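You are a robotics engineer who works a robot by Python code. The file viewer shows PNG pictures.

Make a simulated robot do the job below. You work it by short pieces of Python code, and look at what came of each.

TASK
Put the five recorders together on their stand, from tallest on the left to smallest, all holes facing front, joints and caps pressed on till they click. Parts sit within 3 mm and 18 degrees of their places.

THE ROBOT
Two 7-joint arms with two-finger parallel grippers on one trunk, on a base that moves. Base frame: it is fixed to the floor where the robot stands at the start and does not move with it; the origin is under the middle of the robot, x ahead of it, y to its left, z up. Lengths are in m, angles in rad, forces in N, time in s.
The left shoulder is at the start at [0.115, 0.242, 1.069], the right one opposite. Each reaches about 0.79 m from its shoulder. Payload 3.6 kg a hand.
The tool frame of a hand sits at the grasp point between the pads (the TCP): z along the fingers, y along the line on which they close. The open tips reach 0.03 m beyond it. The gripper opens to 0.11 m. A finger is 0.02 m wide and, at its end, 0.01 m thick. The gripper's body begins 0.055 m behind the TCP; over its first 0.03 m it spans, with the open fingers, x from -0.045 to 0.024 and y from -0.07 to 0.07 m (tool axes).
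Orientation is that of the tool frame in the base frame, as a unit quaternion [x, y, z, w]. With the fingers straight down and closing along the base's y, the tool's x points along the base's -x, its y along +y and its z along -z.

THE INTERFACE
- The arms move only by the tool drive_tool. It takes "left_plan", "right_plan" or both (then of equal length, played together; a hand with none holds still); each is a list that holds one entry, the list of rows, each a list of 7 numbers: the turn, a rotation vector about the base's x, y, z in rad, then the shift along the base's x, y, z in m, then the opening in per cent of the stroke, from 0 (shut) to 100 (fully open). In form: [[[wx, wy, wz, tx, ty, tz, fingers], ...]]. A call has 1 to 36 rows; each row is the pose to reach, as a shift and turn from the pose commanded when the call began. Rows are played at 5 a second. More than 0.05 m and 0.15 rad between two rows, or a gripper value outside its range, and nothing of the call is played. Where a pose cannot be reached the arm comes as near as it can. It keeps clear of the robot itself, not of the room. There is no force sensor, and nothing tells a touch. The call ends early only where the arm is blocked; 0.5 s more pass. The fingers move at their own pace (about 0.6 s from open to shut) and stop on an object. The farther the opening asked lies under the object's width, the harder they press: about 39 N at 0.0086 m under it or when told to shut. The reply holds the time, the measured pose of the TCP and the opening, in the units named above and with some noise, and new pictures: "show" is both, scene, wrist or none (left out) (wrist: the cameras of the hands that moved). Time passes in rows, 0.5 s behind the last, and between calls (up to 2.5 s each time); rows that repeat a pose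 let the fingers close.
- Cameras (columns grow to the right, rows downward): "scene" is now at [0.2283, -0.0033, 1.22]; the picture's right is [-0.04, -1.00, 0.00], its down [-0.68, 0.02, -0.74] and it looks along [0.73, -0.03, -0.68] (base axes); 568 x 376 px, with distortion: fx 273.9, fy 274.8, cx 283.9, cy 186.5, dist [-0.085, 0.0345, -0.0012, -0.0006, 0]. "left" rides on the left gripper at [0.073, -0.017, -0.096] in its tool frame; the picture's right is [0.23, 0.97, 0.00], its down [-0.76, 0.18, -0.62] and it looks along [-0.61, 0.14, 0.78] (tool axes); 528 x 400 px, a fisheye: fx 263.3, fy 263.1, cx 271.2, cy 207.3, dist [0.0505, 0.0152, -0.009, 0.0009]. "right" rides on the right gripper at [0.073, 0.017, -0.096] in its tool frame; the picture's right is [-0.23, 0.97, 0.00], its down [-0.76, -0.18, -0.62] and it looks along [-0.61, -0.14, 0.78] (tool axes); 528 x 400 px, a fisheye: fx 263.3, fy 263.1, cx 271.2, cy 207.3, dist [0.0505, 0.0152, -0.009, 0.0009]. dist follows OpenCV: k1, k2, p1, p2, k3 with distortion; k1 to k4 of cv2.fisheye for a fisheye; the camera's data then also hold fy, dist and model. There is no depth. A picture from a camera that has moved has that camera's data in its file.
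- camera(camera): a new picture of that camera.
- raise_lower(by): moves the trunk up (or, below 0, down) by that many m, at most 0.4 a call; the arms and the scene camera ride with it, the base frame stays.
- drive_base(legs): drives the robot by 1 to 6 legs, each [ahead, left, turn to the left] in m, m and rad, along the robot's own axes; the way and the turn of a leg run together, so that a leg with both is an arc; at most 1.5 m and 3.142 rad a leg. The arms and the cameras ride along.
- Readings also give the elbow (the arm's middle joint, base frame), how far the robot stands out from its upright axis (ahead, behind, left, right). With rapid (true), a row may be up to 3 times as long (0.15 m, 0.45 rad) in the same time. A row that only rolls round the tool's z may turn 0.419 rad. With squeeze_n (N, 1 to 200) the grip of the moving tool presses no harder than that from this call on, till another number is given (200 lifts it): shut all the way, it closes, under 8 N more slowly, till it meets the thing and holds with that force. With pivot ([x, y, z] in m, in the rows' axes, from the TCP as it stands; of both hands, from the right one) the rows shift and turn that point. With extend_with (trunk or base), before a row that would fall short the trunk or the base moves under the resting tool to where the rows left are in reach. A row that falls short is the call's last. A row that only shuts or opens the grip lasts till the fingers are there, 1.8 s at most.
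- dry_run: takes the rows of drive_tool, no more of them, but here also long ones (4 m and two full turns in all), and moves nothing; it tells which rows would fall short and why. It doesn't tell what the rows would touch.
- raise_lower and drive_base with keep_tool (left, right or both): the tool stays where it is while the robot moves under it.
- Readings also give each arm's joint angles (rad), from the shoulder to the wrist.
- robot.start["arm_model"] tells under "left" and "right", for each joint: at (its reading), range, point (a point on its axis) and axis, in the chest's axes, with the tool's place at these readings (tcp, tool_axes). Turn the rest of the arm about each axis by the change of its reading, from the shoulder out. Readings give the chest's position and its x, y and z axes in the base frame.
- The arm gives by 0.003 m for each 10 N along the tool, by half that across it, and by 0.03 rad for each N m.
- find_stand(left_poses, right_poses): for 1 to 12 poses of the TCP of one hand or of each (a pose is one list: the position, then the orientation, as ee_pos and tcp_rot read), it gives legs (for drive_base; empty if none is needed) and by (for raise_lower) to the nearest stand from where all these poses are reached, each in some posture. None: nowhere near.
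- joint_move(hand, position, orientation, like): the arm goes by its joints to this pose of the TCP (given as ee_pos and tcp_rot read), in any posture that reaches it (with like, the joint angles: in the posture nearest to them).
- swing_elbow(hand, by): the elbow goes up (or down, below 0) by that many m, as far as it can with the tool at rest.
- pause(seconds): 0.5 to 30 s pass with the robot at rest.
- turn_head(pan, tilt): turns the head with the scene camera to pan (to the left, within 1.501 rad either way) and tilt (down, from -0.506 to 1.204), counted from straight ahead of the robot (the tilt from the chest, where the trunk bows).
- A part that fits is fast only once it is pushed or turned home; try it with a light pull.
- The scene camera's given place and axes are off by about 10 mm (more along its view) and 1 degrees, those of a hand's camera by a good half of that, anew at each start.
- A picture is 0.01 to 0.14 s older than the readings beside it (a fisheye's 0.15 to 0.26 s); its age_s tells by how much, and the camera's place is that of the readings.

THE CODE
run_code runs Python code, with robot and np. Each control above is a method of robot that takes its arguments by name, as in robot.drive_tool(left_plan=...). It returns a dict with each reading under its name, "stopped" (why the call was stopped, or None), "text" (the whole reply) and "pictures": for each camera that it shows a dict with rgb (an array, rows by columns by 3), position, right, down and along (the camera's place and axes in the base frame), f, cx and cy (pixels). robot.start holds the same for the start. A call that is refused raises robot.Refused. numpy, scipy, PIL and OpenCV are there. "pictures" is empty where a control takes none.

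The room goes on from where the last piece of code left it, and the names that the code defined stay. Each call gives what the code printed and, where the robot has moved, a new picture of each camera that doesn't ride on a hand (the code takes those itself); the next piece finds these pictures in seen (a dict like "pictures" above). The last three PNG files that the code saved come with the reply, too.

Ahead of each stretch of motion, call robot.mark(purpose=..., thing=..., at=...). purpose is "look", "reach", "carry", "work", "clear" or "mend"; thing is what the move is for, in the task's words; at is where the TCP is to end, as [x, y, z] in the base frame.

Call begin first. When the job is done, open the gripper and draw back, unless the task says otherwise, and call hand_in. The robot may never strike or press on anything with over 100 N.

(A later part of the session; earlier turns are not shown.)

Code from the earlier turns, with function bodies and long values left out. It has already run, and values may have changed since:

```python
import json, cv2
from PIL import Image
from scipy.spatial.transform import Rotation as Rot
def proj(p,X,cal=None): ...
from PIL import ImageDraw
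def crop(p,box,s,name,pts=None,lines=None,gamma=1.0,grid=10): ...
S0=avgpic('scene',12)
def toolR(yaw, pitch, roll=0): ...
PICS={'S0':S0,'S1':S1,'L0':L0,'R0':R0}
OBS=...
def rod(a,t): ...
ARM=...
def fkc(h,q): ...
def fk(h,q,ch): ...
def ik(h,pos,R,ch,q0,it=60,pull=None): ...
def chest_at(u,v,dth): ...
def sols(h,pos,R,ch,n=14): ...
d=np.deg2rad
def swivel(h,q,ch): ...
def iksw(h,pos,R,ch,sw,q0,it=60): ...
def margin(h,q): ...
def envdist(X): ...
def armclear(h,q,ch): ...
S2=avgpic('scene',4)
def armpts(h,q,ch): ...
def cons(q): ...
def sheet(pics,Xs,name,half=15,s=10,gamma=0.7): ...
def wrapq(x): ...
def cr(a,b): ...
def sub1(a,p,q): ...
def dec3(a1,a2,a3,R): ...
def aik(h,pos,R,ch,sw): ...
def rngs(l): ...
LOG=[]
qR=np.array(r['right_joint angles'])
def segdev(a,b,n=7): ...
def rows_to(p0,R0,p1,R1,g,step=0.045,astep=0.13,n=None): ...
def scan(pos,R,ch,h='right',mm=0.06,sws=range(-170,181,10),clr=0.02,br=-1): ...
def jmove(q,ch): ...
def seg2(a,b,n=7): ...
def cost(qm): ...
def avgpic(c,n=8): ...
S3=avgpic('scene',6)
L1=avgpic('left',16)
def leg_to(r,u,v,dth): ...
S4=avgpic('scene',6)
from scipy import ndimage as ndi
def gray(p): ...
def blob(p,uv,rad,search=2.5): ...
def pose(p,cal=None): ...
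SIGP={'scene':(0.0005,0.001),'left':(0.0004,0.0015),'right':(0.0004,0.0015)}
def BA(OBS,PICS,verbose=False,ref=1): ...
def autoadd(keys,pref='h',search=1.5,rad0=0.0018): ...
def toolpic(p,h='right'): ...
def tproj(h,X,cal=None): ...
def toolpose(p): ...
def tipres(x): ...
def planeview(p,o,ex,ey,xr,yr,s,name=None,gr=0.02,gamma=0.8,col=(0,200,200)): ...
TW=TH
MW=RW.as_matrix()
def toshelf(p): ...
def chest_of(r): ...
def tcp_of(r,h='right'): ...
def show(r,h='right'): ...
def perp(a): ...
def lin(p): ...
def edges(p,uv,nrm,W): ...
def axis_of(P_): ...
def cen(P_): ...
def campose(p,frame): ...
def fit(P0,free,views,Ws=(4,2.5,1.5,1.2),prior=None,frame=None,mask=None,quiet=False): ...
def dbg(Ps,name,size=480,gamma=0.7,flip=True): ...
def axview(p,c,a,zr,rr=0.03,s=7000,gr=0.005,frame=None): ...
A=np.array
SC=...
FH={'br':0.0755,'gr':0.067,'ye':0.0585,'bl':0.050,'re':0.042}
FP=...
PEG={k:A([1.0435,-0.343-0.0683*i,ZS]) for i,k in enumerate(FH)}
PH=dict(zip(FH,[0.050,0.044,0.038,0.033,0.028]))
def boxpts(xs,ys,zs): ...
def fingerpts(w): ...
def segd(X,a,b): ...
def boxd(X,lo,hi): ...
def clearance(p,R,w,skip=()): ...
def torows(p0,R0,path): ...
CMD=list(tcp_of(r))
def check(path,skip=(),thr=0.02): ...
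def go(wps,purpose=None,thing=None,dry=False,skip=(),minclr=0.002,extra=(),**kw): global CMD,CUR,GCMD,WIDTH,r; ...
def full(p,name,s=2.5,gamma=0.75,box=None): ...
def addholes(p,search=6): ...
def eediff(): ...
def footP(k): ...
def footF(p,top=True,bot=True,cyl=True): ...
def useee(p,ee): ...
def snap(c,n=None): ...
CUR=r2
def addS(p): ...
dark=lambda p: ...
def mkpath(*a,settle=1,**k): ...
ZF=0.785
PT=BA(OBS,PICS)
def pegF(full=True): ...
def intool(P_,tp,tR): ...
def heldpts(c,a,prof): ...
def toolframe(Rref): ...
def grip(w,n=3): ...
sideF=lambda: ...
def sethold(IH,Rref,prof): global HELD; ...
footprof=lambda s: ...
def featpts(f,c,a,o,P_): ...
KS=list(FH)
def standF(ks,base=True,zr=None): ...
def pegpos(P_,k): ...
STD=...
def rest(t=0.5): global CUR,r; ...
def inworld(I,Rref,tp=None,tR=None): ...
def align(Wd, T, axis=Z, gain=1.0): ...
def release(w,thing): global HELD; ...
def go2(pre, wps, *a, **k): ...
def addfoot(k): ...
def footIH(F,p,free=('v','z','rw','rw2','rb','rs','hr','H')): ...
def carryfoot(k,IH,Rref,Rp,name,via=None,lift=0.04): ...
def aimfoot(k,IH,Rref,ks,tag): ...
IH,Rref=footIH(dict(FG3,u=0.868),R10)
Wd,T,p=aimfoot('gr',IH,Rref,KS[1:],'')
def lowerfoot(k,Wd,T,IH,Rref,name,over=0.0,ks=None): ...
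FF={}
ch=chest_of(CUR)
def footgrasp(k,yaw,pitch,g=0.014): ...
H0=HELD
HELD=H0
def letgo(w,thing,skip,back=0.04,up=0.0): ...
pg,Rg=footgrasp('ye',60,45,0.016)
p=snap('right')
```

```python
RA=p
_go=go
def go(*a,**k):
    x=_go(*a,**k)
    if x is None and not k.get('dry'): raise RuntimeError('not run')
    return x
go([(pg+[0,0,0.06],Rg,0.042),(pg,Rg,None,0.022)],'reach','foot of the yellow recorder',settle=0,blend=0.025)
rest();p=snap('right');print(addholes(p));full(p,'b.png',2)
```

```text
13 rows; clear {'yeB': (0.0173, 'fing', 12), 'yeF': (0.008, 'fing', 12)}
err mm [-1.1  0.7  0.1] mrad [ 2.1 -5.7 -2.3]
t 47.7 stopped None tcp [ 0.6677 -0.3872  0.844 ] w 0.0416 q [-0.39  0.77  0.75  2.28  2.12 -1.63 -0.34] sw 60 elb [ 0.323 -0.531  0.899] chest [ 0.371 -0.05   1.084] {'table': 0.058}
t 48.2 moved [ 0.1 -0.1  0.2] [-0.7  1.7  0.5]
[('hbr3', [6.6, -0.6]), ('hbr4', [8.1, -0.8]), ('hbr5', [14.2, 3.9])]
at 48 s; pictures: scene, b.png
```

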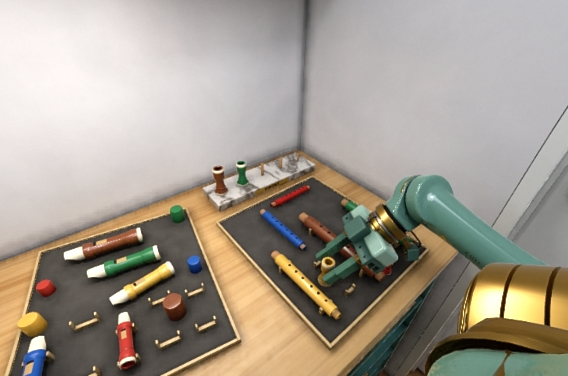

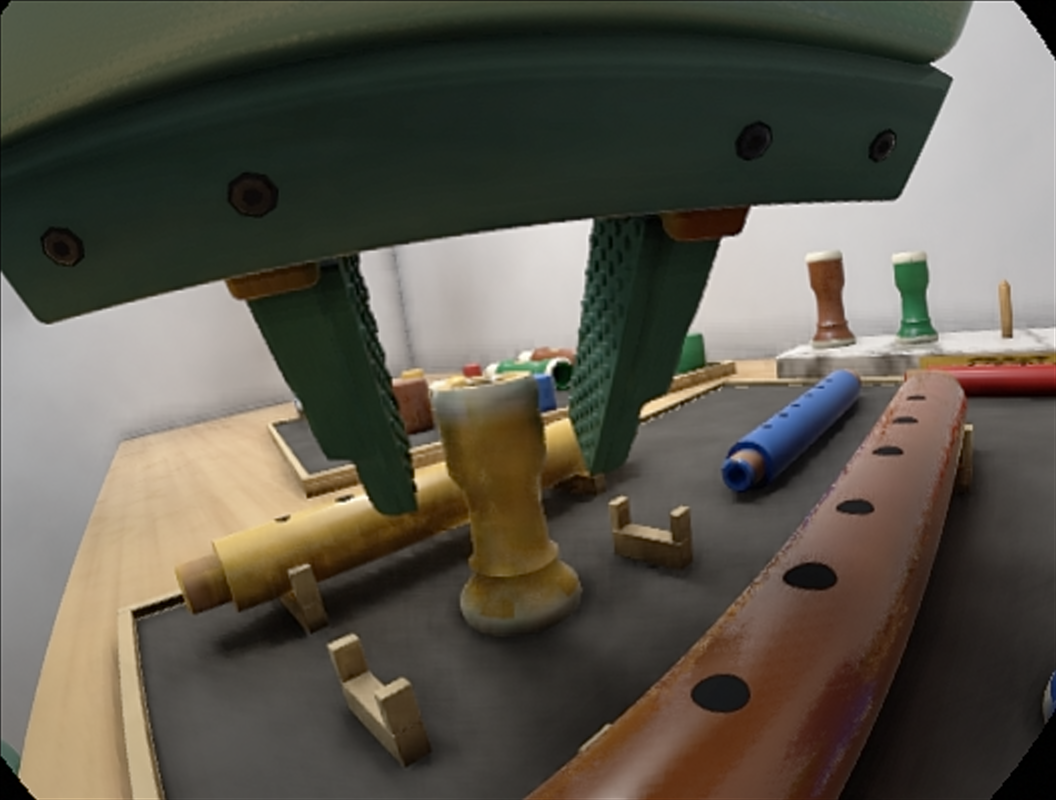

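```python
R14=p;k=p['name']
def darkc(p,uv,rad):
    g=gray(p);u,v=int(round(uv[0])),int(round(uv[1]));R=int(rad*1.8+4);w=g[max(v-R,0):v+R+1,max(u-R,0):u+R+1];yy,xx=np.mgrid[max(v-R,0):min(v+R+1,g.shape[0]),max(u-R,0):min(u+R+1,g.shape[1])]
    lo=g[v-1:v+2,u-1:u+2].min();m0=w<lo+0.35*(np.median(w)-lo);lab,_=ndi.label(m0);m=lab==lab[v-yy[0,0],u-xx[0,0]]
    ring=ndi.binary_dilation(m,iterations=3)&~ndi.binary_dilation(m,iterations=2);hi=np.median(w[ring]);lo=np.median(w[ndi.binary_erosion(m)]) if ndi.binary_erosion(m).any() else lo
    a=np.clip((hi-w)/(hi-lo)*1.3-0.15,0,1)*ndi.binary_dilation(m,iterations=1);return (float((a*xx).sum()/a.sum()),float((a*yy).sum()/a.sum()))
for n,(x,y),rad in (('hbr5',(721,693),15),('hbr4',(810,576),14),('hbr3',(855,507),10),('hbr2',(888,451),8),('hbr1',(906,420),6)):
    uv=(528-x/2,400-y/2);c=darkc(p,uv,rad);print(n,c,A(c)-proj(p,PT[n])[0]);OBS[n][0][k]=c
SIGP['right']=(0.001,0.002)
PT=BA(OBS,PICS)
F=dict(FF['ye']);F1=fit(dict(F,rw=0.0086,rw2=0.0084),['v','z','rw','rw2','rb','rs','hr'],[(p,sideF())]);
F2=fit(dict(F,rw=0.0086,rw2=0.0084),['u','v','z','rw','rw2','rb','rs','hr'],[(p,sideF())]+[(q,dark(q)) for q in (S4,S3,S0,S2,L1)]);dbg(F2,'a.png',500)
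```

```text
hbr5 (166.90382632006197, 52.87591894966418) [14.0918  3.8431]
hbr4 (122.12257872992633, 111.23000592863761) [ 7.9109 -0.8827]
hbr3 (99.6582108471836, 146.02255206147333) [ 6.4306 -0.6174]
hbr2 (83.32939943982224, 174.04786470721587) [ 4.1752 -0.9078]
hbr1 (74.85986744409848, 189.48114939753617) [4.0843 0.6379]
scene [ 0.0105  0.0039 -0.0123  0.0006  0.0086 -0.0099] sd [0.0011 0.0012 0.0008 0.0018 0.0016 0.0014]
left [ 0.0004  0.0004  0.0016 -0.0063  0.0074  0.006 ] sd [0.0004 0.0004 0.0005 0.0026 0.0023 0.0018]
right [-0.0043 -0.0009  0.013  -0.0006  0.0014 -0.0019] sd [0.0004 0.0004 0.0004 0.0023 0.0023 0.0017]
  L0 18 rms 0.23 [ 0.1 -0.1  0.5  0.   0.4  1.8] []
  L1 14 rms 0.19 [ 0.1 -0.5  0.6 -0.4 -0.8 -1.3] []
  R0 6 rms 0.43 [-0.3  0.4 -0.2 -0.3  0.4  0.6] []
  R1 2 rms 0.09 [-0.1  0.2  0.2  0.1 -0.2  0.4] []
  R14 5 rms 0.05 [ 0.7 -1.5  0.  -0.2  0.5 -0.1] []
  R2 11 rms 0.07 [-0.4  0.4  0.4 -0.   0.4  1.2] []
  R4 9 rms 0.04 [ 0.1  0.3 -0.6  0.2 -0.2 -1. ] []
  R5 8 rms 0.03 [-0.5 -0.1 -0.   0.3 -0.1 -0.5] []
  S0 20 rms 0.20 [-0.2  0.1  0.1 -0.5  0.4  0. ] []
  S1 16 rms 0.27 [ 0.2 -0.3 -0.2 -0.2 -0.3 -0.4] []
  S2 13 rms 0.08 [-0.  -0.1  0.  -0.4  0.  -0.3] []
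  S3 20 rms 0.18 [ 0.1  0.2  0.1  0.3 -0.6  0.9] []
  S4 24 rms 0.16 [ 0.1 -0.  -0.1  0.2  0.  -0. ] []
  S6 15 rms 0.07 [ 0.  0. -0.  0. -0. -0.] []
{'rim': np.float64(0.7876), 'tab': np.float64(0.7765)} grp [-0.0006 -0.0009  0.0018] sdX [0.0008 0.0007 0.0007]
v=-0.3773(0.1) z=0.7872(0.2) rw=0.0094(0.1) rw2=0.0090(0.1) rb=0.0153(0.1) rs=0.0120(0.1) hr=0.0025(0.2) [('R14', 48, 58, 0.2)]
u=0.6743(0.1) v=-0.3777(0.1) z=0.7882(0.1) rw=0.0094(0.1) rw2=0.0088(0.1) rb=0.0154(0.1) rs=0.0119(0.1) hr=0.0037(0.2) [('R14', 49, 58, 0.3), ('S4', 26, 26, 0.13), ('S3', 26, 26, 0.13), ('S0', 26, 26, 0.17), ('S2', 26, 26, 0.13), ('L1', 26, 26, 0.16)]
at 48 s; pictures: a.png
```

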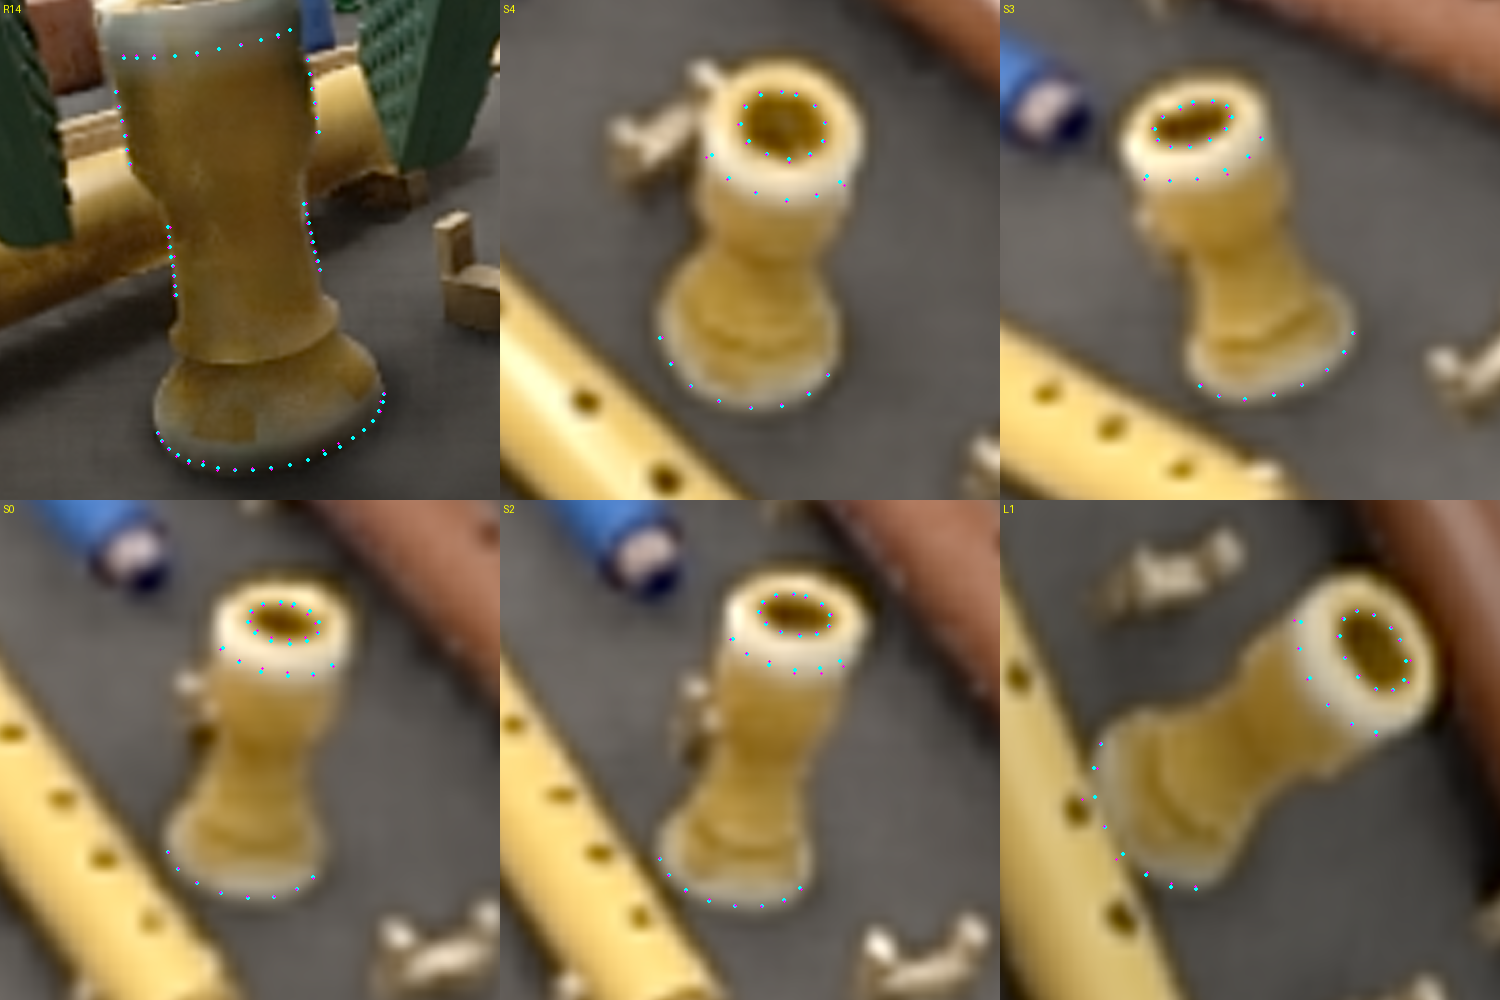

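```python
def toIH(F,p):
    tp,tR=toolpose(p);tR=Rot.from_matrix(tR);y=tR.as_matrix()[:,1];Dz=Rot.from_euler('z',-np.arctan2(-y[0],y[1]))
    Q={k:v for k,v in F.items() if k!='_dbg'};Q.update(zip('uvz',Dz.apply(cen(F)-tp)));Q.update(tu=0.,tv=0.);return Q,Dz*tR
IH,Rref=toIH(F2,R14);print(cen(IH))
go([],'reach','foot of the yellow recorder',extra=grip(0.015,1),skip=('yeF',))
carryfoot('ye',IH,Rref,toolR(d(-8),d(45)),'yellow',lift=0.055)
Wd,T,p=aimfoot('ye',IH,Rref,KS[2:],'')
```

```text
[ 0.0125  0.0006 -0.056 ]
1 rows; clear {}
err mm [-0.8  0.6  0. ] mrad [ 3.1 -3.3 -1.2]
t 48.7 stopped None tcp [ 0.6681 -0.3873  0.8439] w 0.023 q [-0.39  0.77  0.75  2.28  2.12 -1.63 -0.34] sw 60 elb [ 0.325 -0.528  0.9  ] chest [ 0.371 -0.05   1.084] {'table': 0.059}
14 rows; clear {'tray': (0.0139, 'held', 0), 'yeB': (0.0184, 'held', 0), 'yeP': (0.0097, 'held', 12)}
err mm [-0.3  0.   2.1] mrad [-3.3  2.4  5.1]
t 52.2 stopped None tcp [ 1.0285 -0.4777  0.9091] w 0.0232 q [ 1.14  0.81 -0.45  1.29  1.08 -1.4   0.72] sw 49 elb [ 0.621 -0.488  0.961] chest [ 0.369 -0.049  1.086] {'table': 0.095}
t 52.8 moved [ 0.2  0.3 -0.1] [0. 0. 0.]
u=1.0436(0.1) v=-0.4798(0.1) z=0.8031(0.1) [('R15', 58, 58, 0.19)]
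v=-0.0005(0.1) z=-0.0565(0.1) [('R15', 48, 58, 0.31)]
in hand [ 0.     -0.001  -0.0005]
peg [ 1.0436 -0.4798  0.8031] foot [ 1.0408 -0.4796  0.8524] 0.00488582452736792 0.00047113277013640417
at 53 s; pictures: scene, a.png, b.png
```

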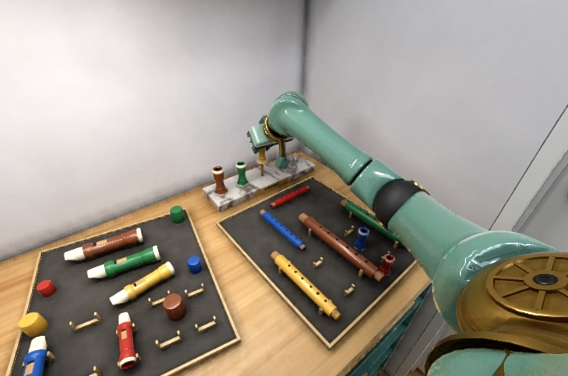

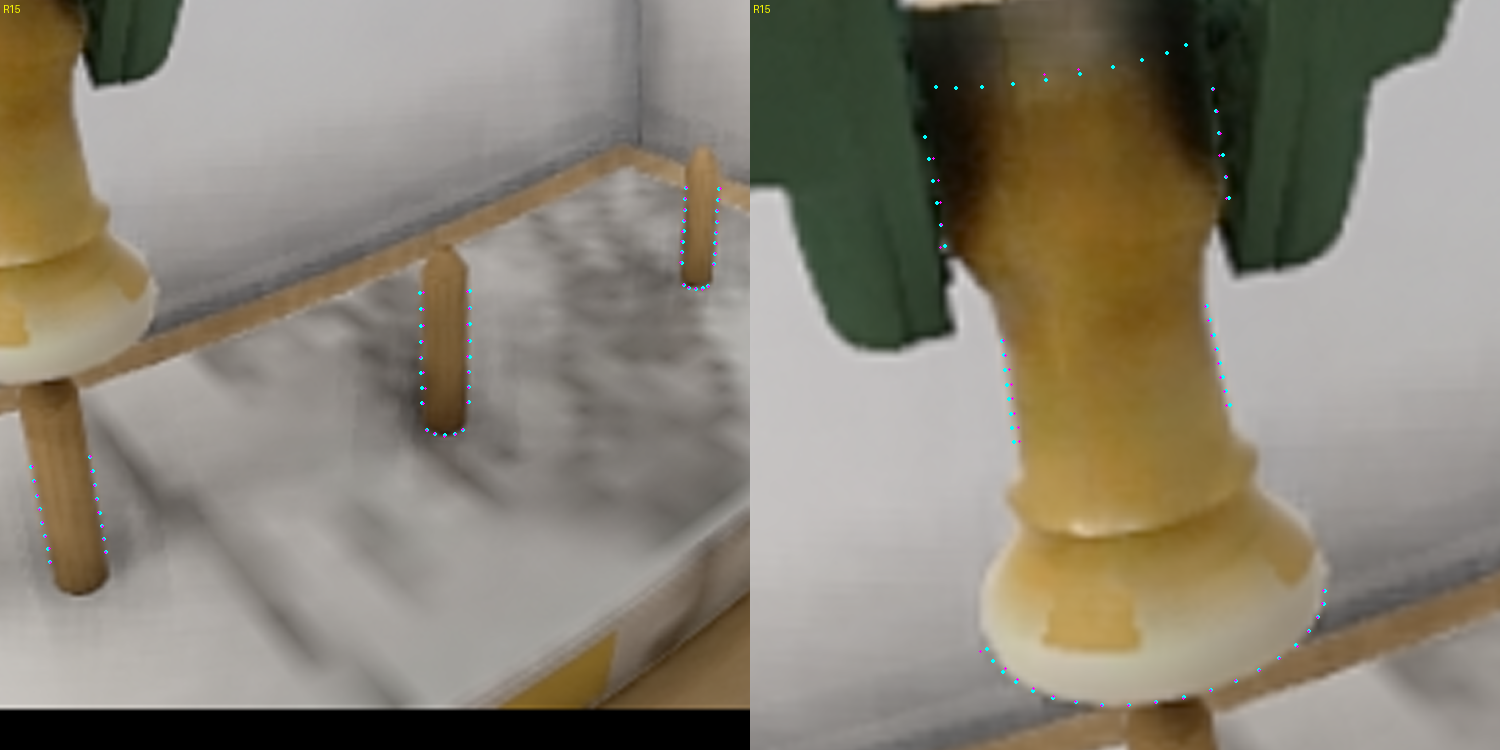

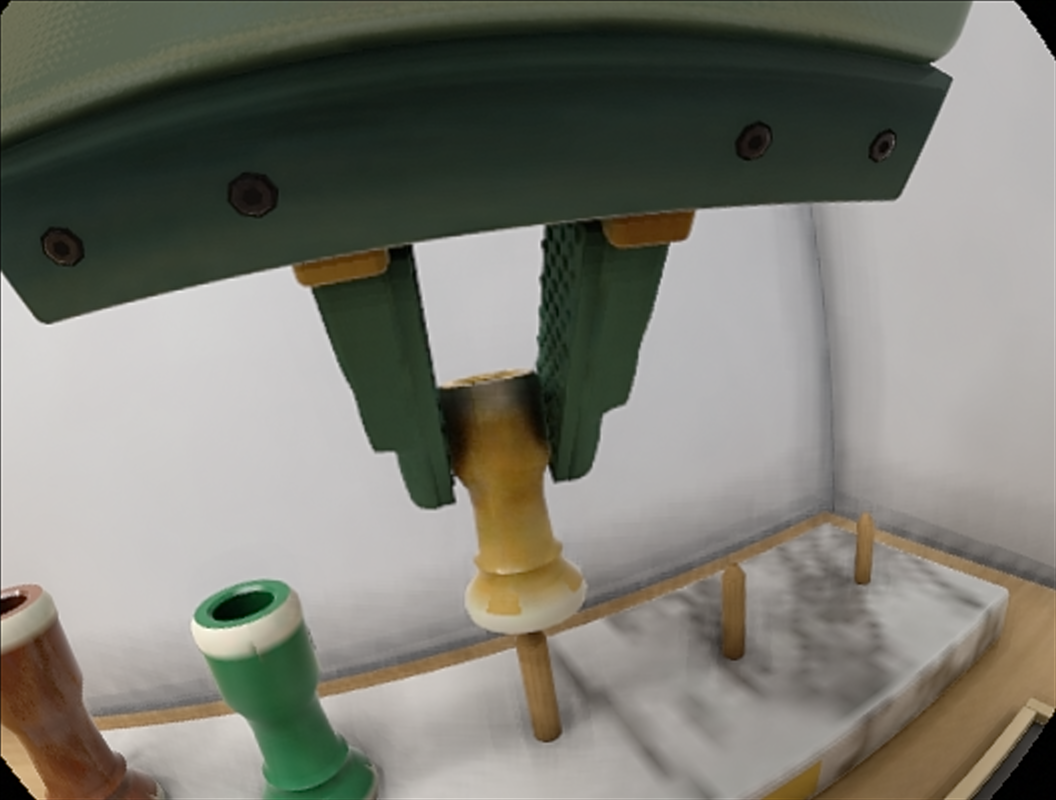

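```python
p=lowerfoot('ye',Wd,T-[0.0005,0,0],IH,Rref,'yellow',-0.0008,KS[3:])
```

```text
corr [ 0.002  -0.0002 -0.0494]
5 rows; clear {}
err mm [-0.3  0.5  1.6] mrad [-3.2 -6.5  2.2]
t 54.0 stopped None tcp [ 1.0306 -0.4774  0.86  ] w 0.0232 q [ 1.05  0.78 -0.46  1.24  1.   -1.24  0.68] sw 50 elb [ 0.614 -0.482  0.944] chest [ 0.369 -0.049  1.086] {'table': 0.071, 'back': 0.099}
t 54.5 moved [0. 0. 0.] [ 1.  -0.2  2.6]
u=0.0152(0.4) v=-0.0012(0.1) z=-0.0589(0.3) tu=0.0164(15.4) tv=0.0123(5.0) [('R16', 48, 58, 0.18)]
in hand [ 0.0027 -0.0017 -0.0029] foot [ 1.046  -0.4806  0.8012] 0.008745119668268181 0.00885158034757409
u=1.0431(0.3) v=-0.4804(0.4) z=0.8030(0.2) [('R16', 42, 42, 0.18)]
peg [ 1.0431 -0.4804  0.803 ]
at 55 s; pictures: scene, b.png
```

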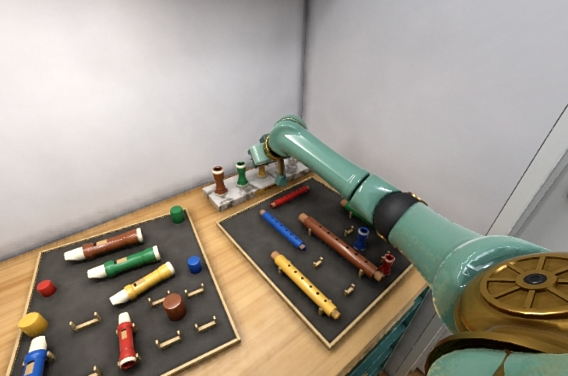

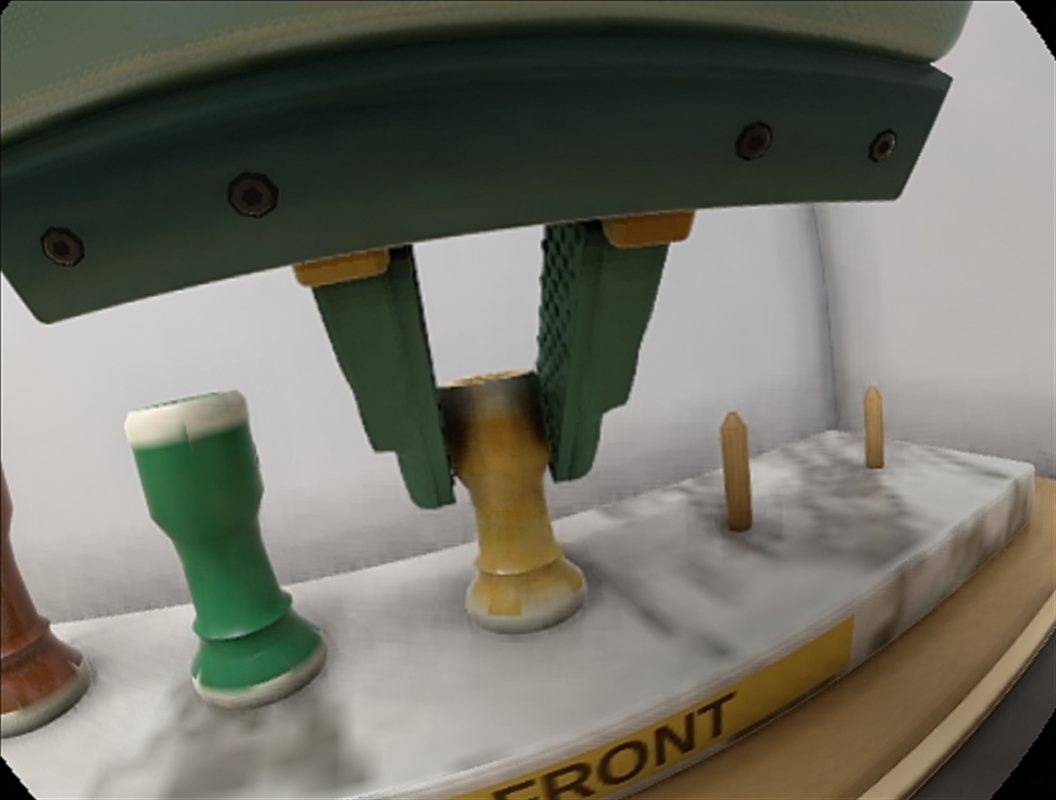

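```python
addfoot('ye');letgo(0.040,'foot of the yellow recorder',('yeF',),0.03,0.012)
FF['bl']['rb']=0.014
pg,Rg=footgrasp('bl',20,45,0.016)
go([(pg+[0,0,0.055],Rg,0.037),(pg,Rg,None,0.022)],'reach','foot of the blue recorder',settle=0,blend=0.025)
rest();p=snap('right');print(addholes(p));full(p,'b.png',2)
```

```text
4 rows; clear {'grF': (0.018, 'fing', 0)}
err mm [-0.1 -0.9  1.6] mrad [ 1.7 -1.1  3.8]
t 56.0 stopped None tcp [ 1.0097 -0.4759  0.8931] w 0.0399 q [ 1.03  0.85 -0.42  1.4   1.08 -1.38  0.78] sw 51 elb [ 0.599 -0.496  0.946] chest [ 0.369 -0.049  1.086] {'table': 0.084}
13 rows; clear {'brB': (0.0078, 'fing', 12), 'blF': (0.0074, 'fing', 12)}
err mm [ 1.4 -0.6  1.1] mrad [ 3.2 -1.3  1.9]
t 59.2 stopped None tcp [ 0.6814 -0.5076  0.8401] w 0.0373 q [ 0.85  2.1  -1.43  2.22  0.8   0.1   0.6 ] sw 136 elb [ 0.366 -0.576  1.192] chest [ 0.37  -0.05   1.085] {'table': 0.055, 'right': 0.077}
t 59.7 moved [-0.2  0.1  0.4] [-1.9  2.6 -1.1]
[('hbr5', [-1.0, 1.4])]
at 60 s; pictures: scene, b.png
```

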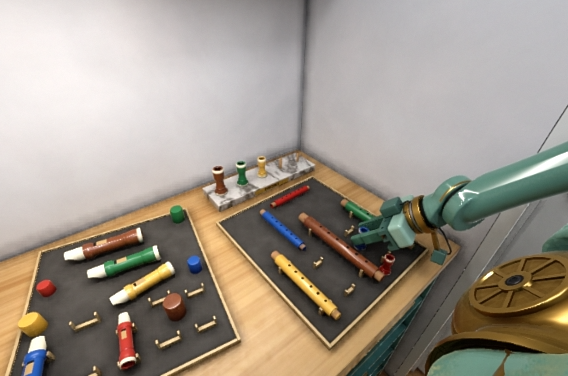

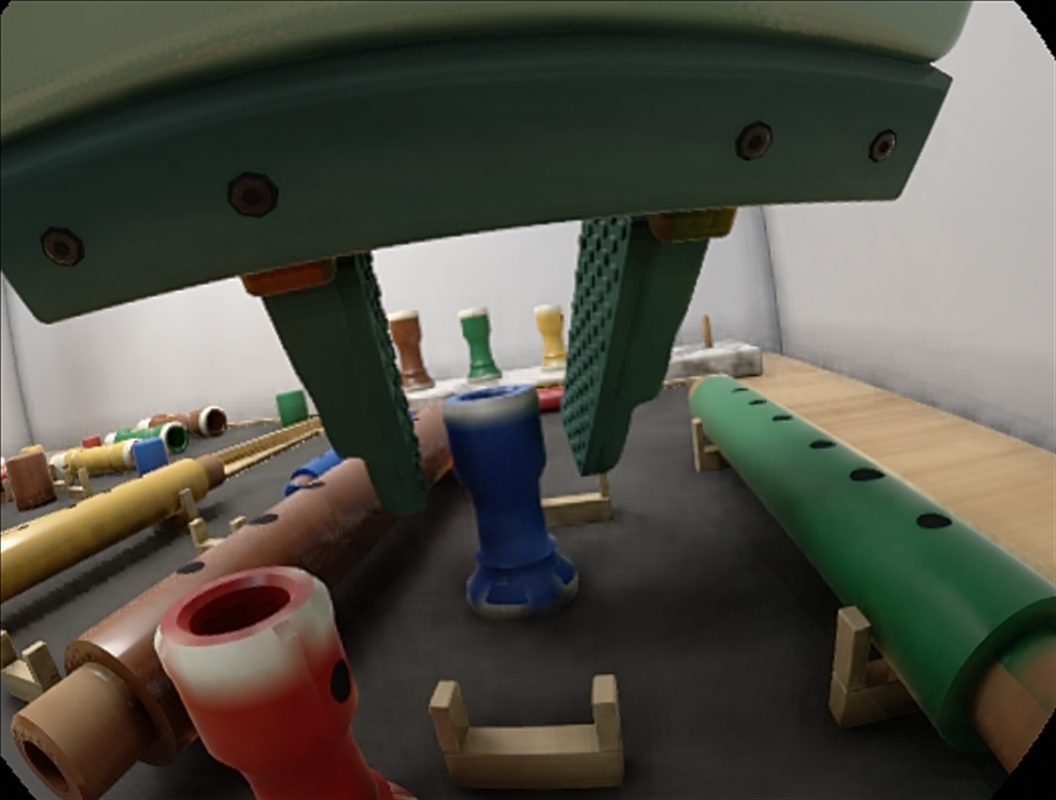

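```python
R17=p
def unwrap(p,c,a,rad,zr,ref=A([1.,0,0]),s=7000,gamma=0.6,lim=0.05,w=1440):
    e1=ref-a*(a@ref);e1/=np.linalg.norm(e1);e2=cr(a,e1);t=np.linspace(0,2*np.pi,w,endpoint=False);zs=np.arange(zr[1],zr[0],-1/s)
    N=np.cos(t)[:,None]*e1+np.sin(t)[:,None]*e2;X=c+zs[:,None,None]*a+rad*N[None]
    uv=proj(p,X.reshape(-1,3)).reshape(len(zs),w,2).astype(np.float32)
    im=cv2.remap((np.clip(p['rgb']/255.,0,1)**gamma*255).astype(np.float32),uv[...,0],uv[...,1],cv2.INTER_CUBIC)
    v=pose(p)[0]-X;v/=np.linalg.norm(v,axis=2)[...,None];im[(v*N[None]).sum(2)<lim]=90
    I=Image.fromarray(np.clip(im,0,255).astype(np.uint8));D=ImageDraw.Draw(I)
    for x in range(0,360,30): D.line([(x*w/360,0),(x*w/360,8)],fill=(255,255,0));D.text((x*w/360+2,0),str(x),fill=(255,255,0))
    D.text((3,20),p['name'],fill=(255,255,255));return np.array(I)
print(list(PICS))
T_=[]
for p_,box in ((PICS['R15'],(350,20,450,120)),(PICS['R16'],(380,120,480,220)),(RA,(230,85,330,185)),(R17,(340,0,460,120)),(R17,(230,120,330,220)),(R14,(235,120,335,220)),(PICS['R11'],(350,20,450,120)),(PICS['R12'],(380,120,480,220))):
    T_.append(np.array(crop(p_,box,4,None,gamma=0.55,grid=0).resize((400,400)).rotate(180)))
Image.fromarray(np.vstack([np.hstack(T_[:4]),np.hstack(T_[4:])])).save('a.png')
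```

```text
['S0', 'S1', 'L0', 'R0', 'S2', 'S3', 'R1', 'L1', 'S4', 'R2', 'L2', 'R4', 'S6', 'R5', 'R6', 'S7', 'R7', 'S8', 'R8', 'R9', 'R10', 'R11', 'R12', 'R13', 'R14', 'R15', 'R16', 'R17']
at 60 s; pictures: a.png
```

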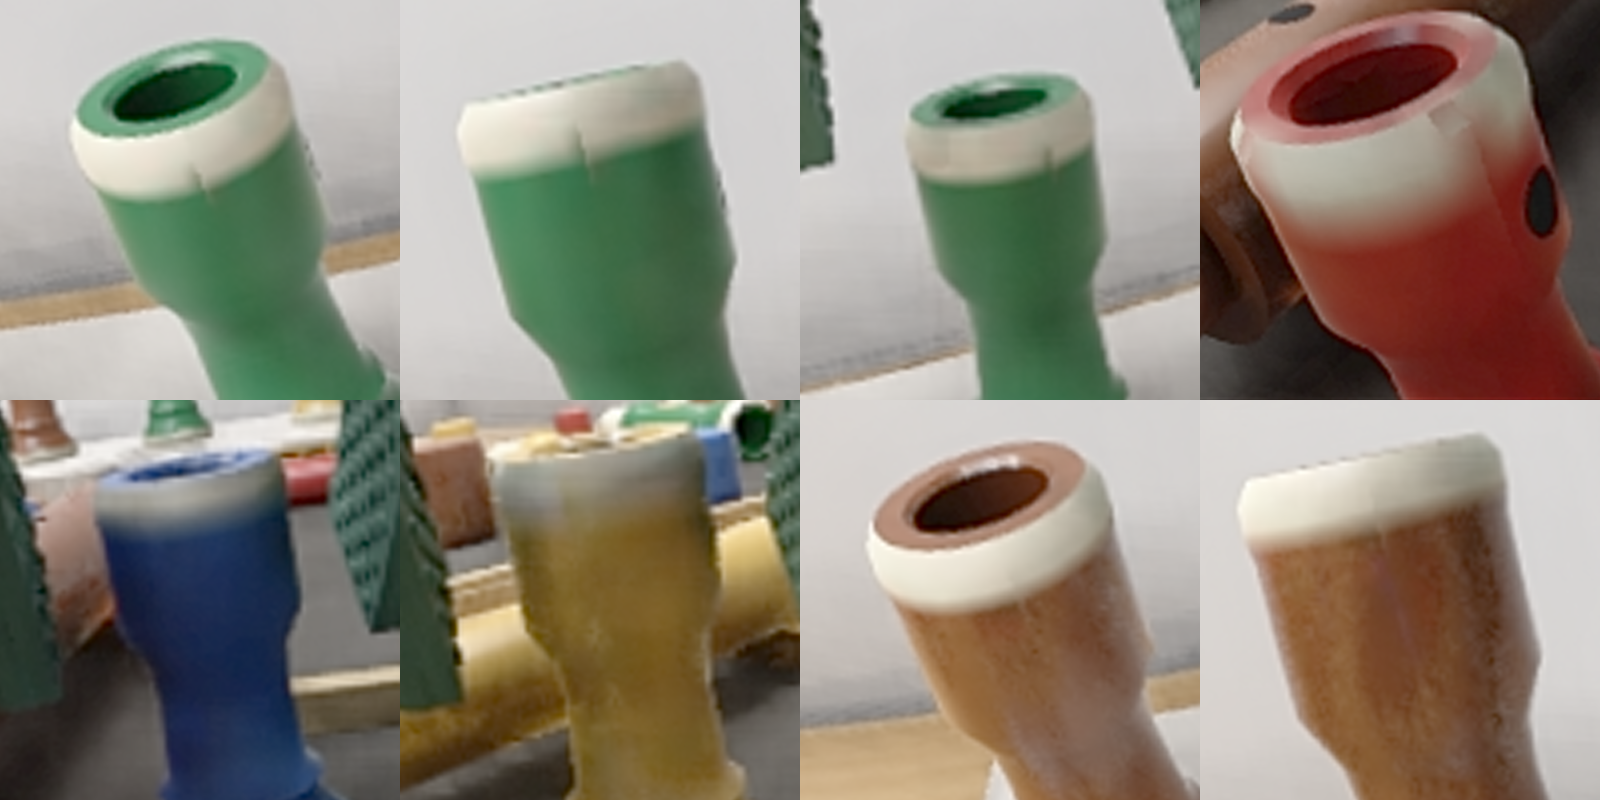

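```python
def track(q,path,ch,p0,R0_,wts=np.ones(7),sub=4,center=0.0,lim=0.03,damp=1e-4):
    q=A(q,float);rng=ARM['right']['rng'];out=[];pf,Rf,_,_=fk('right',q,ch);dp=pf-p0;prev=(p0,R0_)
    for p,R,g in path:
        for j in range(1,sub+1):
            pt=prev[0]+(p-prev[0])*j/sub+dp;Rt=(Rot.from_rotvec((R*prev[1].inv()).as_rotvec()*j/sub)*prev[1]).as_matrix()
            for it in range(4):
                pc,Rc,pts,axs=fk('right',q,ch);e=np.r_[pt-pc,0.3*Rot.from_matrix(Rt@Rc.T).as_rotvec()];J=np.vstack([np.cross(axs,pc-pts).T,0.3*axs.T]);w=wts.copy()
                for _ in range(3):
                    Jp=(J*w).T@np.linalg.inv((J*w)@J.T+damp*np.eye(6));dq=Jp@e
                    if center and it==0: dq+=(np.eye(7)-Jp@J)@(w*center*(rng.mean(1)-q)/np.ptp(rng,axis=1)**2)
                    hit=((q+dq<rng[:,0]+lim)&(dq<0))|((q+dq>rng[:,1]-lim)&(dq>0))
                    if not(hit&(w>0)).any(): break
                    w[hit]=0
                q=np.clip(q+dq*min(1,0.4/(np.abs(dq).max()+1e-9)),rng[:,0]+lim,rng[:,1]-lim)
        prev=(p,R);out.append((q.copy(),np.linalg.norm(e)))
    return out
def replay(i,**k):
    r0=LOG[i-1][4];p0,R0_=LOG[i-1][1][:2];p1,R1_=LOG[i][1][:2];return r0,p0,R0_,p1,R1_
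for i,l in enumerate(LOG): print(i,l[0],l[4]['right_joint angles'])
for i,mid in ((len(LOG)-1,[0,0,0.055]),(len(LOG)-6,[0,0,0.06])):
    r0,p0,R0_,p1,R1_=replay(i);path=mkpath(p0,R0_,0.04,[(p1+mid,R1_,None),(p1,R1_,None,0.022)],blend=0.025,settle=0)
    for c in (0,0.1,0.3,1.0):
        o=track(r0['right_joint angles'],path,chest_of(r0),p0,R0_,center=c);print(i,c,np.round(o[-1][0],2),'sw %.0f'%swivel('right',o[-1][0],chest_of(r0)),'actual',LOG[i][4]['right_joint angles'])
crop(R14,(240,160,320,220),16,None,gamma=0.5,grid=0).rotate(180).save('a.png')
```

```text
0 22.8 [-0.155, 0.874, 0.712, 2.225, 1.365, -1.581, 0.763]
1 24.7 [-0.028, 0.853, 0.515, 2.093, 1.215, -1.466, 0.688]
2 25.4 [-0.03, 0.853, 0.518, 2.093, 1.215, -1.466, 0.688]
3 27.9 [1.189, 0.592, -0.485, 1.466, 0.997, -1.681, 0.997]
4 29.7 [1.155, 0.585, -0.494, 1.421, 0.958, -1.599, 0.96]
5 31.3 [1.086, 0.59, -0.504, 1.417, 0.89, -1.487, 0.937]
6 33.3 [1.056, 0.639, -0.463, 1.602, 0.993, -1.681, 1.054]
7 36.0 [0.077, 1.091, 0.297, 1.82, 1.196, -1.208, 0.7]
8 37.1 [0.075, 1.091, 0.3, 1.824, 1.196, -1.21, 0.703]
9 39.6 [1.141, 0.696, -0.44, 1.391, 1.028, -1.541, 0.845]
10 41.6 [1.049, 0.688, -0.452, 1.353, 0.932, -1.374, 0.798]
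11 44.2 [1.028, 0.744, -0.417, 1.513, 1.016, -1.525, 0.899]
12 47.7 [-0.393, 0.77, 0.752, 2.281, 2.119, -1.627, -0.344]
13 48.7 [-0.393, 0.773, 0.75, 2.281, 2.117, -1.627, -0.342]
14 52.2 [1.136, 0.806, -0.447, 1.288, 1.084, -1.403, 0.721]
15 54.0 [1.052, 0.784, -0.456, 1.244, 0.997, -1.241, 0.677]
16 56.0 [1.035, 0.852, -0.424, 1.395, 1.077, -1.381, 0.775]
17 59.2 [0.852, 2.103, -1.429, 2.22, 0.805, 0.099, 0.597]
17 0 [-0.49  0.63  0.96  2.22  1.75 -1.42 -0.04] sw 58 actual [0.852, 2.103, -1.429, 2.22, 0.805, 0.099, 0.597]
17 0.1 [-0.47  0.61  0.96  2.22  1.76 -1.44 -0.04] sw 57 actual [0.852, 2.103, -1.429, 2.22, 0.805, 0.099, 0.597]
17 0.3 [-0.44  0.6   0.96  2.22  1.76 -1.47 -0.03] sw 55 actual [0.852, 2.103, -1.429, 2.22, 0.805, 0.099, 0.597]
17 1.0 [ 0.85  2.11 -1.43  2.22  0.82  0.1   0.58] sw 136 actual [0.852, 2.103, -1.429, 2.22, 0.805, 0.099, 0.597]
12 0 [-0.39  0.78  0.74  2.27  2.11 -1.62 -0.35] sw 60 actual [-0.393, 0.77, 0.752, 2.281, 2.119, -1.627, -0.344]
12 0.1 [-0.39  0.78  0.74  2.27  2.11 -1.62 -0.35] sw 60 actual [-0.393, 0.77, 0.752, 2.281, 2.119, -1.627, -0.344]
12 0.3 [-0.39  0.78  0.74  2.27  2.11 -1.63 -0.34] sw 60 actual [-0.393, 0.77, 0.752, 2.281, 2.119, -1.627, -0.344]
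12 1.0 [ 1.19  1.93 -1.5   2.27  2.43 -0.57 -1.1 ] sw 117 actual [-0.393, 0.77, 0.752, 2.281, 2.119, -1.627, -0.344]
at 60 s; pictures: a.png
```

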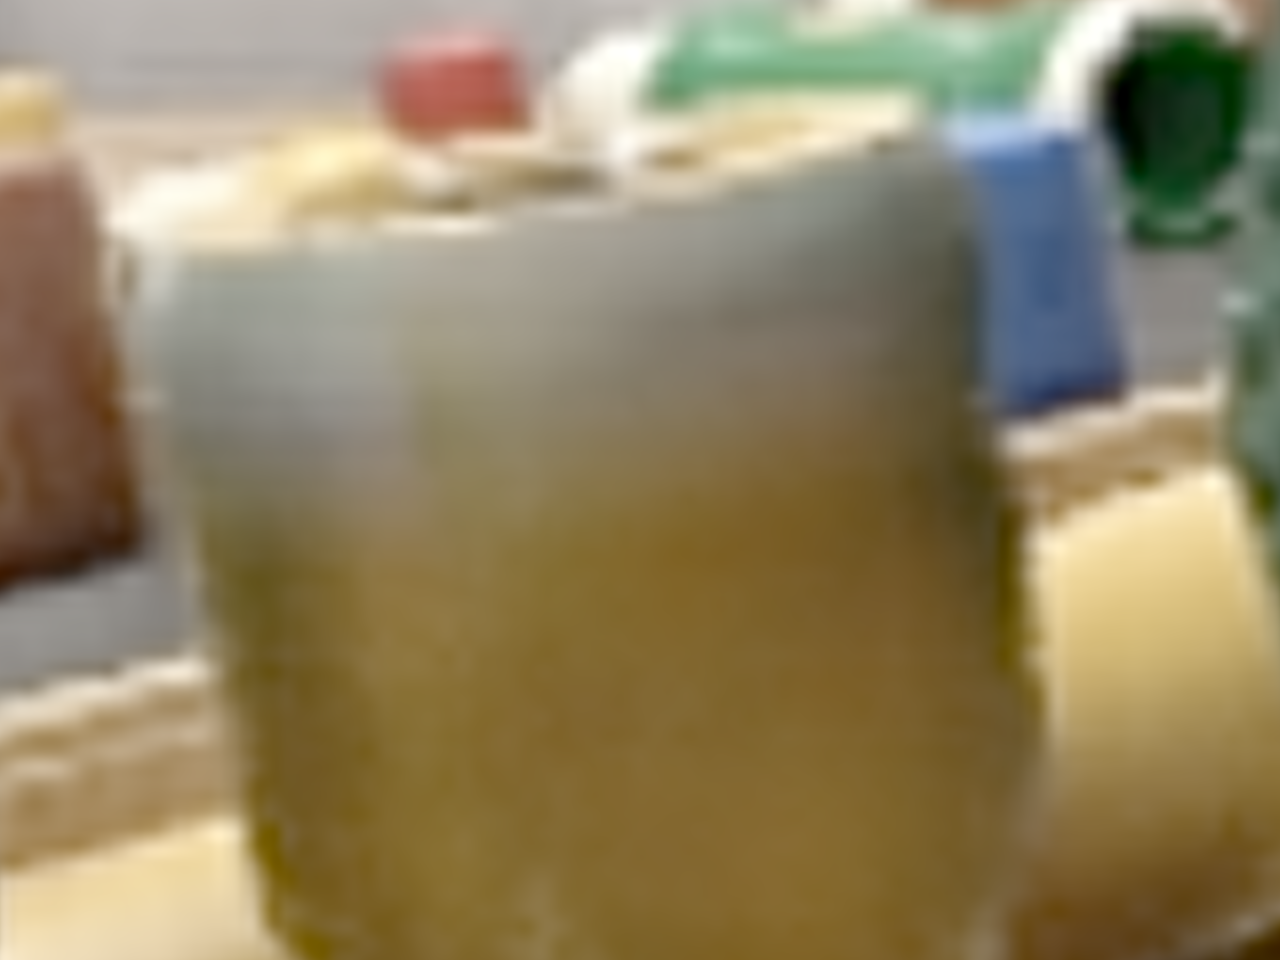

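```python
def basepose(r):
    x,y,h=r['robot x, y, heading'];b=MW.T@A([x,y,0]);return b[0],b[1],h-TW
def moved(r,st):
    u,v,h=basepose(r);D=Rot.from_euler('z',d(st[2])-h);ch=chest_of(r)
    f=lambda X:D.apply(X-[u,v,0])+[st[0],st[1],0]
    return f,D,(f(ch[0]),D.as_matrix()@ch[1])
def pred(path,q=None,ch=None,p0=None,R0_=None,cs=(0,0.4,1.0)):
    q=CUR['right_joint angles'] if q is None else q;ch=ch or chest_of(CUR);p0=CMD[0] if p0 is None else p0;R0_=R0_ or CMD[1];res=[]
    for c in cs:
        o=track(q,path,ch,p0,R0_,center=c);cl={}
        for qq,e in o:
            for k,v in armclear('right',qq,ch).items():
                if v[1]!='grip': cl[k]=min(cl.get(k,9),v[0])
        print('  c',c,np.round(o[-1][0],2),'sw %.0f'%swivel('right',o[-1][0],ch),'maxerr %.4f'%max(e for _,e in o),'minmarg %.2f'%min(margin('right',qq) for qq,_ in o),'q6',np.round([min(qq[5] for qq,_ in o),max(qq[5] for qq,_ in o)],2),{k:v for k,v in cl.items() if v<0.06});res.append(o[-1][0])
    return res
SB=(0.28,-0.10,24);f_,D_,chB=moved(CUR,SB);print('shoulder',fk('right',qR,chB)[2][1])
path1=mkpath(CMD[0],CMD[1],0.037,[(CMD[0]+[0,0,0.055],CMD[1],None)],settle=0);qs=pred(path1);p1,R1_=f_(path1[-1][0]),D_*CMD[1];print(p1,armclear('right',qs[1],chB),armclear('left',CUR['left_joint angles'],chB))
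for yw,pt in ((60,45),(70,40),(80,33)):
    pg,Rg=footgrasp('bl',yw,pt,0.016);print(yw,pt,check([(pg,Rg,0.037)],thr=0.04),rngs(scan(pg,Rg,chB,sws=range(0,181,10))))
    path2=mkpath(p1,R1_,0.037,[(pg+[0,0,0.05],Rg,None),(pg,Rg,None,0.022)],settle=0,blend=0.025);pred(path2,qs[1],chB,p1,R1_)
for k in KS:
    for pt in (33,40,45):
        ok=[]
        for yw in range(-100,101,5):
            R_=toolR(d(yw),d(pt));p_=PEG[k]+[0,0,FH[k]-0.013]-0.016*R_.as_matrix()[:,2];D=np.linalg.norm(p_-0.19*R_.as_matrix()[:,2]-fk('right',qR,chB)[2][1])
            if D<0.585: ok.append(yw)
        print(k,pt,(min(ok),max(ok)) if ok else None,end='; ')
```

```text
shoulder [ 0.4795 -0.2757  1.0806]
  c 0 [ 0.64  2.3  -1.22  2.28  0.78  0.24  0.7 ] sw 143 maxerr 0.0000 minmarg 0.24 q6 [0.11 0.24] {}
  c 0.4 [ 0.65  2.29 -1.22  2.28  0.76  0.23  0.73] sw 143 maxerr 0.0000 minmarg 0.24 q6 [0.11 0.23] {}
  c 1.0 [ 0.66  2.29 -1.23  2.28  0.73  0.23  0.76] sw 142 maxerr 0.0000 minmarg 0.24 q6 [0.11 0.23] {}
[ 0.8044 -0.395   0.894 ] {'table': (0.111, 'grip'), 'back': (0.286, 'grip'), 'left': (0.736, 'upper'), 'right': (0.099, 'elbow')} {'table': (0.317, 'upper'), 'back': (0.311, 'grip'), 'left': (0.067, 'elbow'), 'right': (0.826, 'upper')}
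60 45 {'tray': (0.0258, 'fing', 0), 'right': (0.0215, 'body', 0), 'brB': (0.0133, 'fing', 0), 'grB': (0.0349, 'fing', 0), 'blF': (0.0074, 'fing', 0), 'reF': (0.0303, 'fing', 0)} 40..80,100..110,150..180
  c 0 [ 0.7   2.24 -1.77  1.91  0.13  1.    0.28] sw 163 maxerr 0.0000 minmarg 0.18 q6 [0.33 1.06] {'right': 0.015}
  c 0.4 [ 0.71  2.24 -1.77  1.91  0.12  1.    0.29] sw 162 maxerr 0.0000 minmarg 0.18 q6 [0.32 1.05] {'right': 0.015}
  c 1.0 [ 0.7   2.24 -1.77  1.91  0.13  1.    0.28] sw 163 maxerr 0.0000 minmarg 0.18 q6 [0.32 1.05] {'right': 0.015}
70 40 {'tray': (0.0256, 'fing', 0), 'right': (0.0234, 'body', 0), 'brB': (0.0149, 'fing', 0), 'grB': (0.0395, 'fing', 0), 'blF': (0.0074, 'fing', 0), 'reF': (0.0331, 'fing', 0)} 40..110,160..180
  c 0 [ 0.56  2.23 -1.63  1.88  0.01  1.02  0.28] sw 165 maxerr 0.0000 minmarg 0.18 q6 [0.33 1.1 ] {'right': 0.016}
  c 0.4 [ 0.61  2.24 -1.65  1.88 -0.03  1.01  0.32] sw 163 maxerr 0.0000 minmarg 0.18 q6 [0.32 1.08] {'right': 0.016}
  c 1.0 [ 0.62  2.24 -1.65  1.88 -0.04  1.01  0.33] sw 162 maxerr 0.0000 minmarg 0.18 q6 [0.32 1.08] {'right': 0.016}
80 33 {'tray': (0.0255, 'fing', 0), 'right': (0.0361, 'body', 0), 'brB': (0.0177, 'fing', 0), 'blF': (0.0074, 'fing', 0), 'reF': (0.0375, 'fing', 0)} 50..120,170..180
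  c 0 [ 0.42  2.26 -1.49  1.9  -0.08  0.97  0.29] sw 167 maxerr 0.0000 minmarg 0.16 q6 [0.32 1.07] {'right': 0.03}
  c 0.4 [ 0.51  2.26 -1.51  1.9  -0.17  0.96  0.37] sw 163 maxerr 0.0000 minmarg 0.17 q6 [0.31 1.06] {'right': 0.03}
  c 1.0 [ 0.55  2.25 -1.53  1.9  -0.21  0.96  0.41] sw 161 maxerr 0.0000 minmarg 0.17 q6 [0.31 1.05] {'right': 0.03}
br 33 (-100, 85); br 40 (-95, 80); br 45 (-95, 80); gr 33 (-100, 70); gr 40 (-95, 70); gr 45 (-95, 65); ye 33 (-95, 55); ye 40 (-95, 55); ye 45 (-95, 55); bl 33 (-85, 35); bl 40 (-90, 35); bl 45 (-90, 35); re 33 (-70, 10); re 40 (-80, 15); re 45 (-80, 20);
at 60 s; pictures: none, as the robot has not moved
```

```python
ch=chest_of(CUR);qn=A(CUR['right_joint angles'])
for dp,yw,pt in (([0,0,0.055],20,45),([0,0,0.055],20,30),([0,0,0.055],35,33),([0.0,0,0.055],5,30),([0.04,0.0,0.06],20,30)):
    R_=toolR(d(yw),d(pt));pth=mkpath(CMD[0],CMD[1],0.037,[(CMD[0]+[0,0,0.03],CMD[1],None),(CMD[0]+dp,R_,None)],settle=0,blend=0.02);print(dp,yw,pt,check(pth,thr=0.008));qs=pred(pth,cs=(0,1.0))
    p1,R1_=f_(pth[-1][0]),D_*R_
    pg,Rg=footgrasp('bl',80,33,0.016);path2=mkpath(p1,R1_,0.037,[(pg+[0,0,0.05],Rg,None),(pg,Rg,None,0.022)],settle=0,blend=0.025);pred(path2,qs[0],chB,p1,R1_,cs=(0,))
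for sw in range(140,50,-10):
    print(sw,[np.round(q,2).tolist() for q in aik('right',CMD[0]+[0,0,0.055],toolR(d(20),d(33)),ch,sw) if margin('right',q)>0 and q[5]<0.5])
```

```text
[0, 0, 0.055] 20 45 {'blF': (0.0074, 'fing', 0)}
  c 0 [ 0.64  2.3  -1.22  2.28  0.78  0.24  0.7 ] sw 143 maxerr 0.0000 minmarg 0.24 q6 [0.11 0.24] {}
  c 1.0 [ 0.66  2.29 -1.23  2.28  0.73  0.23  0.76] sw 142 maxerr 0.0000 minmarg 0.24 q6 [0.11 0.23] {}
  c 0 [ 0.4   2.26 -1.49  1.9  -0.06  0.98  0.27] sw 168 maxerr 0.0000 minmarg 0.16 q6 [0.32 1.07] {'right': 0.03}
[0, 0, 0.055] 20 30 {'blF': (0.0074, 'fing', 0)}
  c 0 [ 0.2   2.5  -0.95  2.26  0.78  0.31  0.9 ] sw 162 maxerr 0.0000 minmarg 0.07 q6 [0.12 0.31] {}
  c 1.0 [ 0.24  2.47 -0.95  2.26  0.65  0.27  1.04] sw 160 maxerr 0.0000 minmarg 0.09 q6 [0.12 0.27] {}
  c 0 [ 0.36  2.26 -1.48  1.9  -0.02  0.98  0.23] sw 170 maxerr 0.0000 minmarg 0.07 q6 [0.36 1.07] {'right': 0.03}
[0, 0, 0.055] 35 33 {'blF': (0.0074, 'fing', 0)}
  c 0 [ 0.19  2.45 -0.97  2.16  0.51  0.54  0.79] sw 163 maxerr 0.0000 minmarg 0.11 q6 [0.12 0.54] {}
  c 1.0 [ 0.28  2.41 -0.98  2.16  0.32  0.48  0.99] sw 157 maxerr 0.0000 minmarg 0.16 q6 [0.12 0.48] {}
  c 0 [ 0.37  2.26 -1.48  1.9  -0.03  0.98  0.24] sw 169 maxerr 0.0000 minmarg 0.11 q6 [0.59 1.07] {'right': 0.03}
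[0.0, 0, 0.055] 5 30 {'blF': (0.0074, 'fing', 0)}
  c 0 [ 0.36  2.43 -0.94  2.34  1.09 -0.03  0.96] sw 152 maxerr 0.0000 minmarg 0.14 q6 [-0.03  0.14] {}
  c 1.0 [ 0.36  2.43 -0.94  2.34  1.05 -0.03  1.  ] sw 152 maxerr 0.0000 minmarg 0.13 q6 [-0.03  0.13] {}
  c 0 [ 0.34  2.26 -1.47  1.9   0.    0.99  0.21] sw 171 maxerr 0.0000 minmarg 0.06 q6 [0.06 1.08] {'right': 0.03}
[0.04, 0.0, 0.06] 20 30 {'blF': (0.0074, 'fing', 0)}
  c 0 [ 0.06  2.52 -0.81  2.16  0.79  0.36  0.99] sw 165 maxerr 0.0000 minmarg 0.04 q6 [0.12 0.36] {}
  c 1.0 [ 0.11  2.48 -0.81  2.16  0.63  0.31  1.15] sw 162 maxerr 0.0000 minmarg 0.08 q6 [0.12 0.31] {}
  c 0 [ 0.36  2.26 -1.47  1.9  -0.02  0.98  0.23] sw 170 maxerr 0.0000 minmarg 0.05 q6 [0.4  1.07] {'right': 0.03}
140 [[0.61, 2.3, -1.07, 2.27, 2.51, -0.23, -0.7], [0.61, 2.3, -1.07, 2.27, -0.75, 0.23, 2.33]]
130 [[0.82, 2.23, -1.15, 2.27, 2.11, -0.38, -0.27], [0.82, 2.23, -1.15, 2.27, -1.22, 0.38, 2.67]]
120 [[1.06, 2.17, -1.26, 2.27, 1.97, -0.56, -0.09]]
110 [[1.33, 2.14, -1.4, 2.27, 1.9, -0.75, 0.02]]
100 [[1.62, 2.12, -1.56, 2.27, 1.88, -0.94, 0.1]]
90 [[1.91, 2.13, -1.72, 2.27, 1.87, -1.13, 0.17]]
80 [[-0.96, 0.98, 1.28, 2.27, 1.88, -1.33, 0.23], [2.18, 2.17, -1.86, 2.27, 1.88, -1.33, 0.23]]
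70 [[-0.71, 0.92, 1.16, 2.27, 1.9, -1.54, 0.29], [2.43, 2.22, -1.98, 2.27, 1.9, -1.54, 0.29]]
60 [[-0.5, 0.86, 1.08, 2.27, 1.93, -1.75, 0.35], [2.65, 2.28, -2.06, 2.27, 1.93, -1.75, 0.35]]
at 60 s; pictures: none, as the robot has not moved
```

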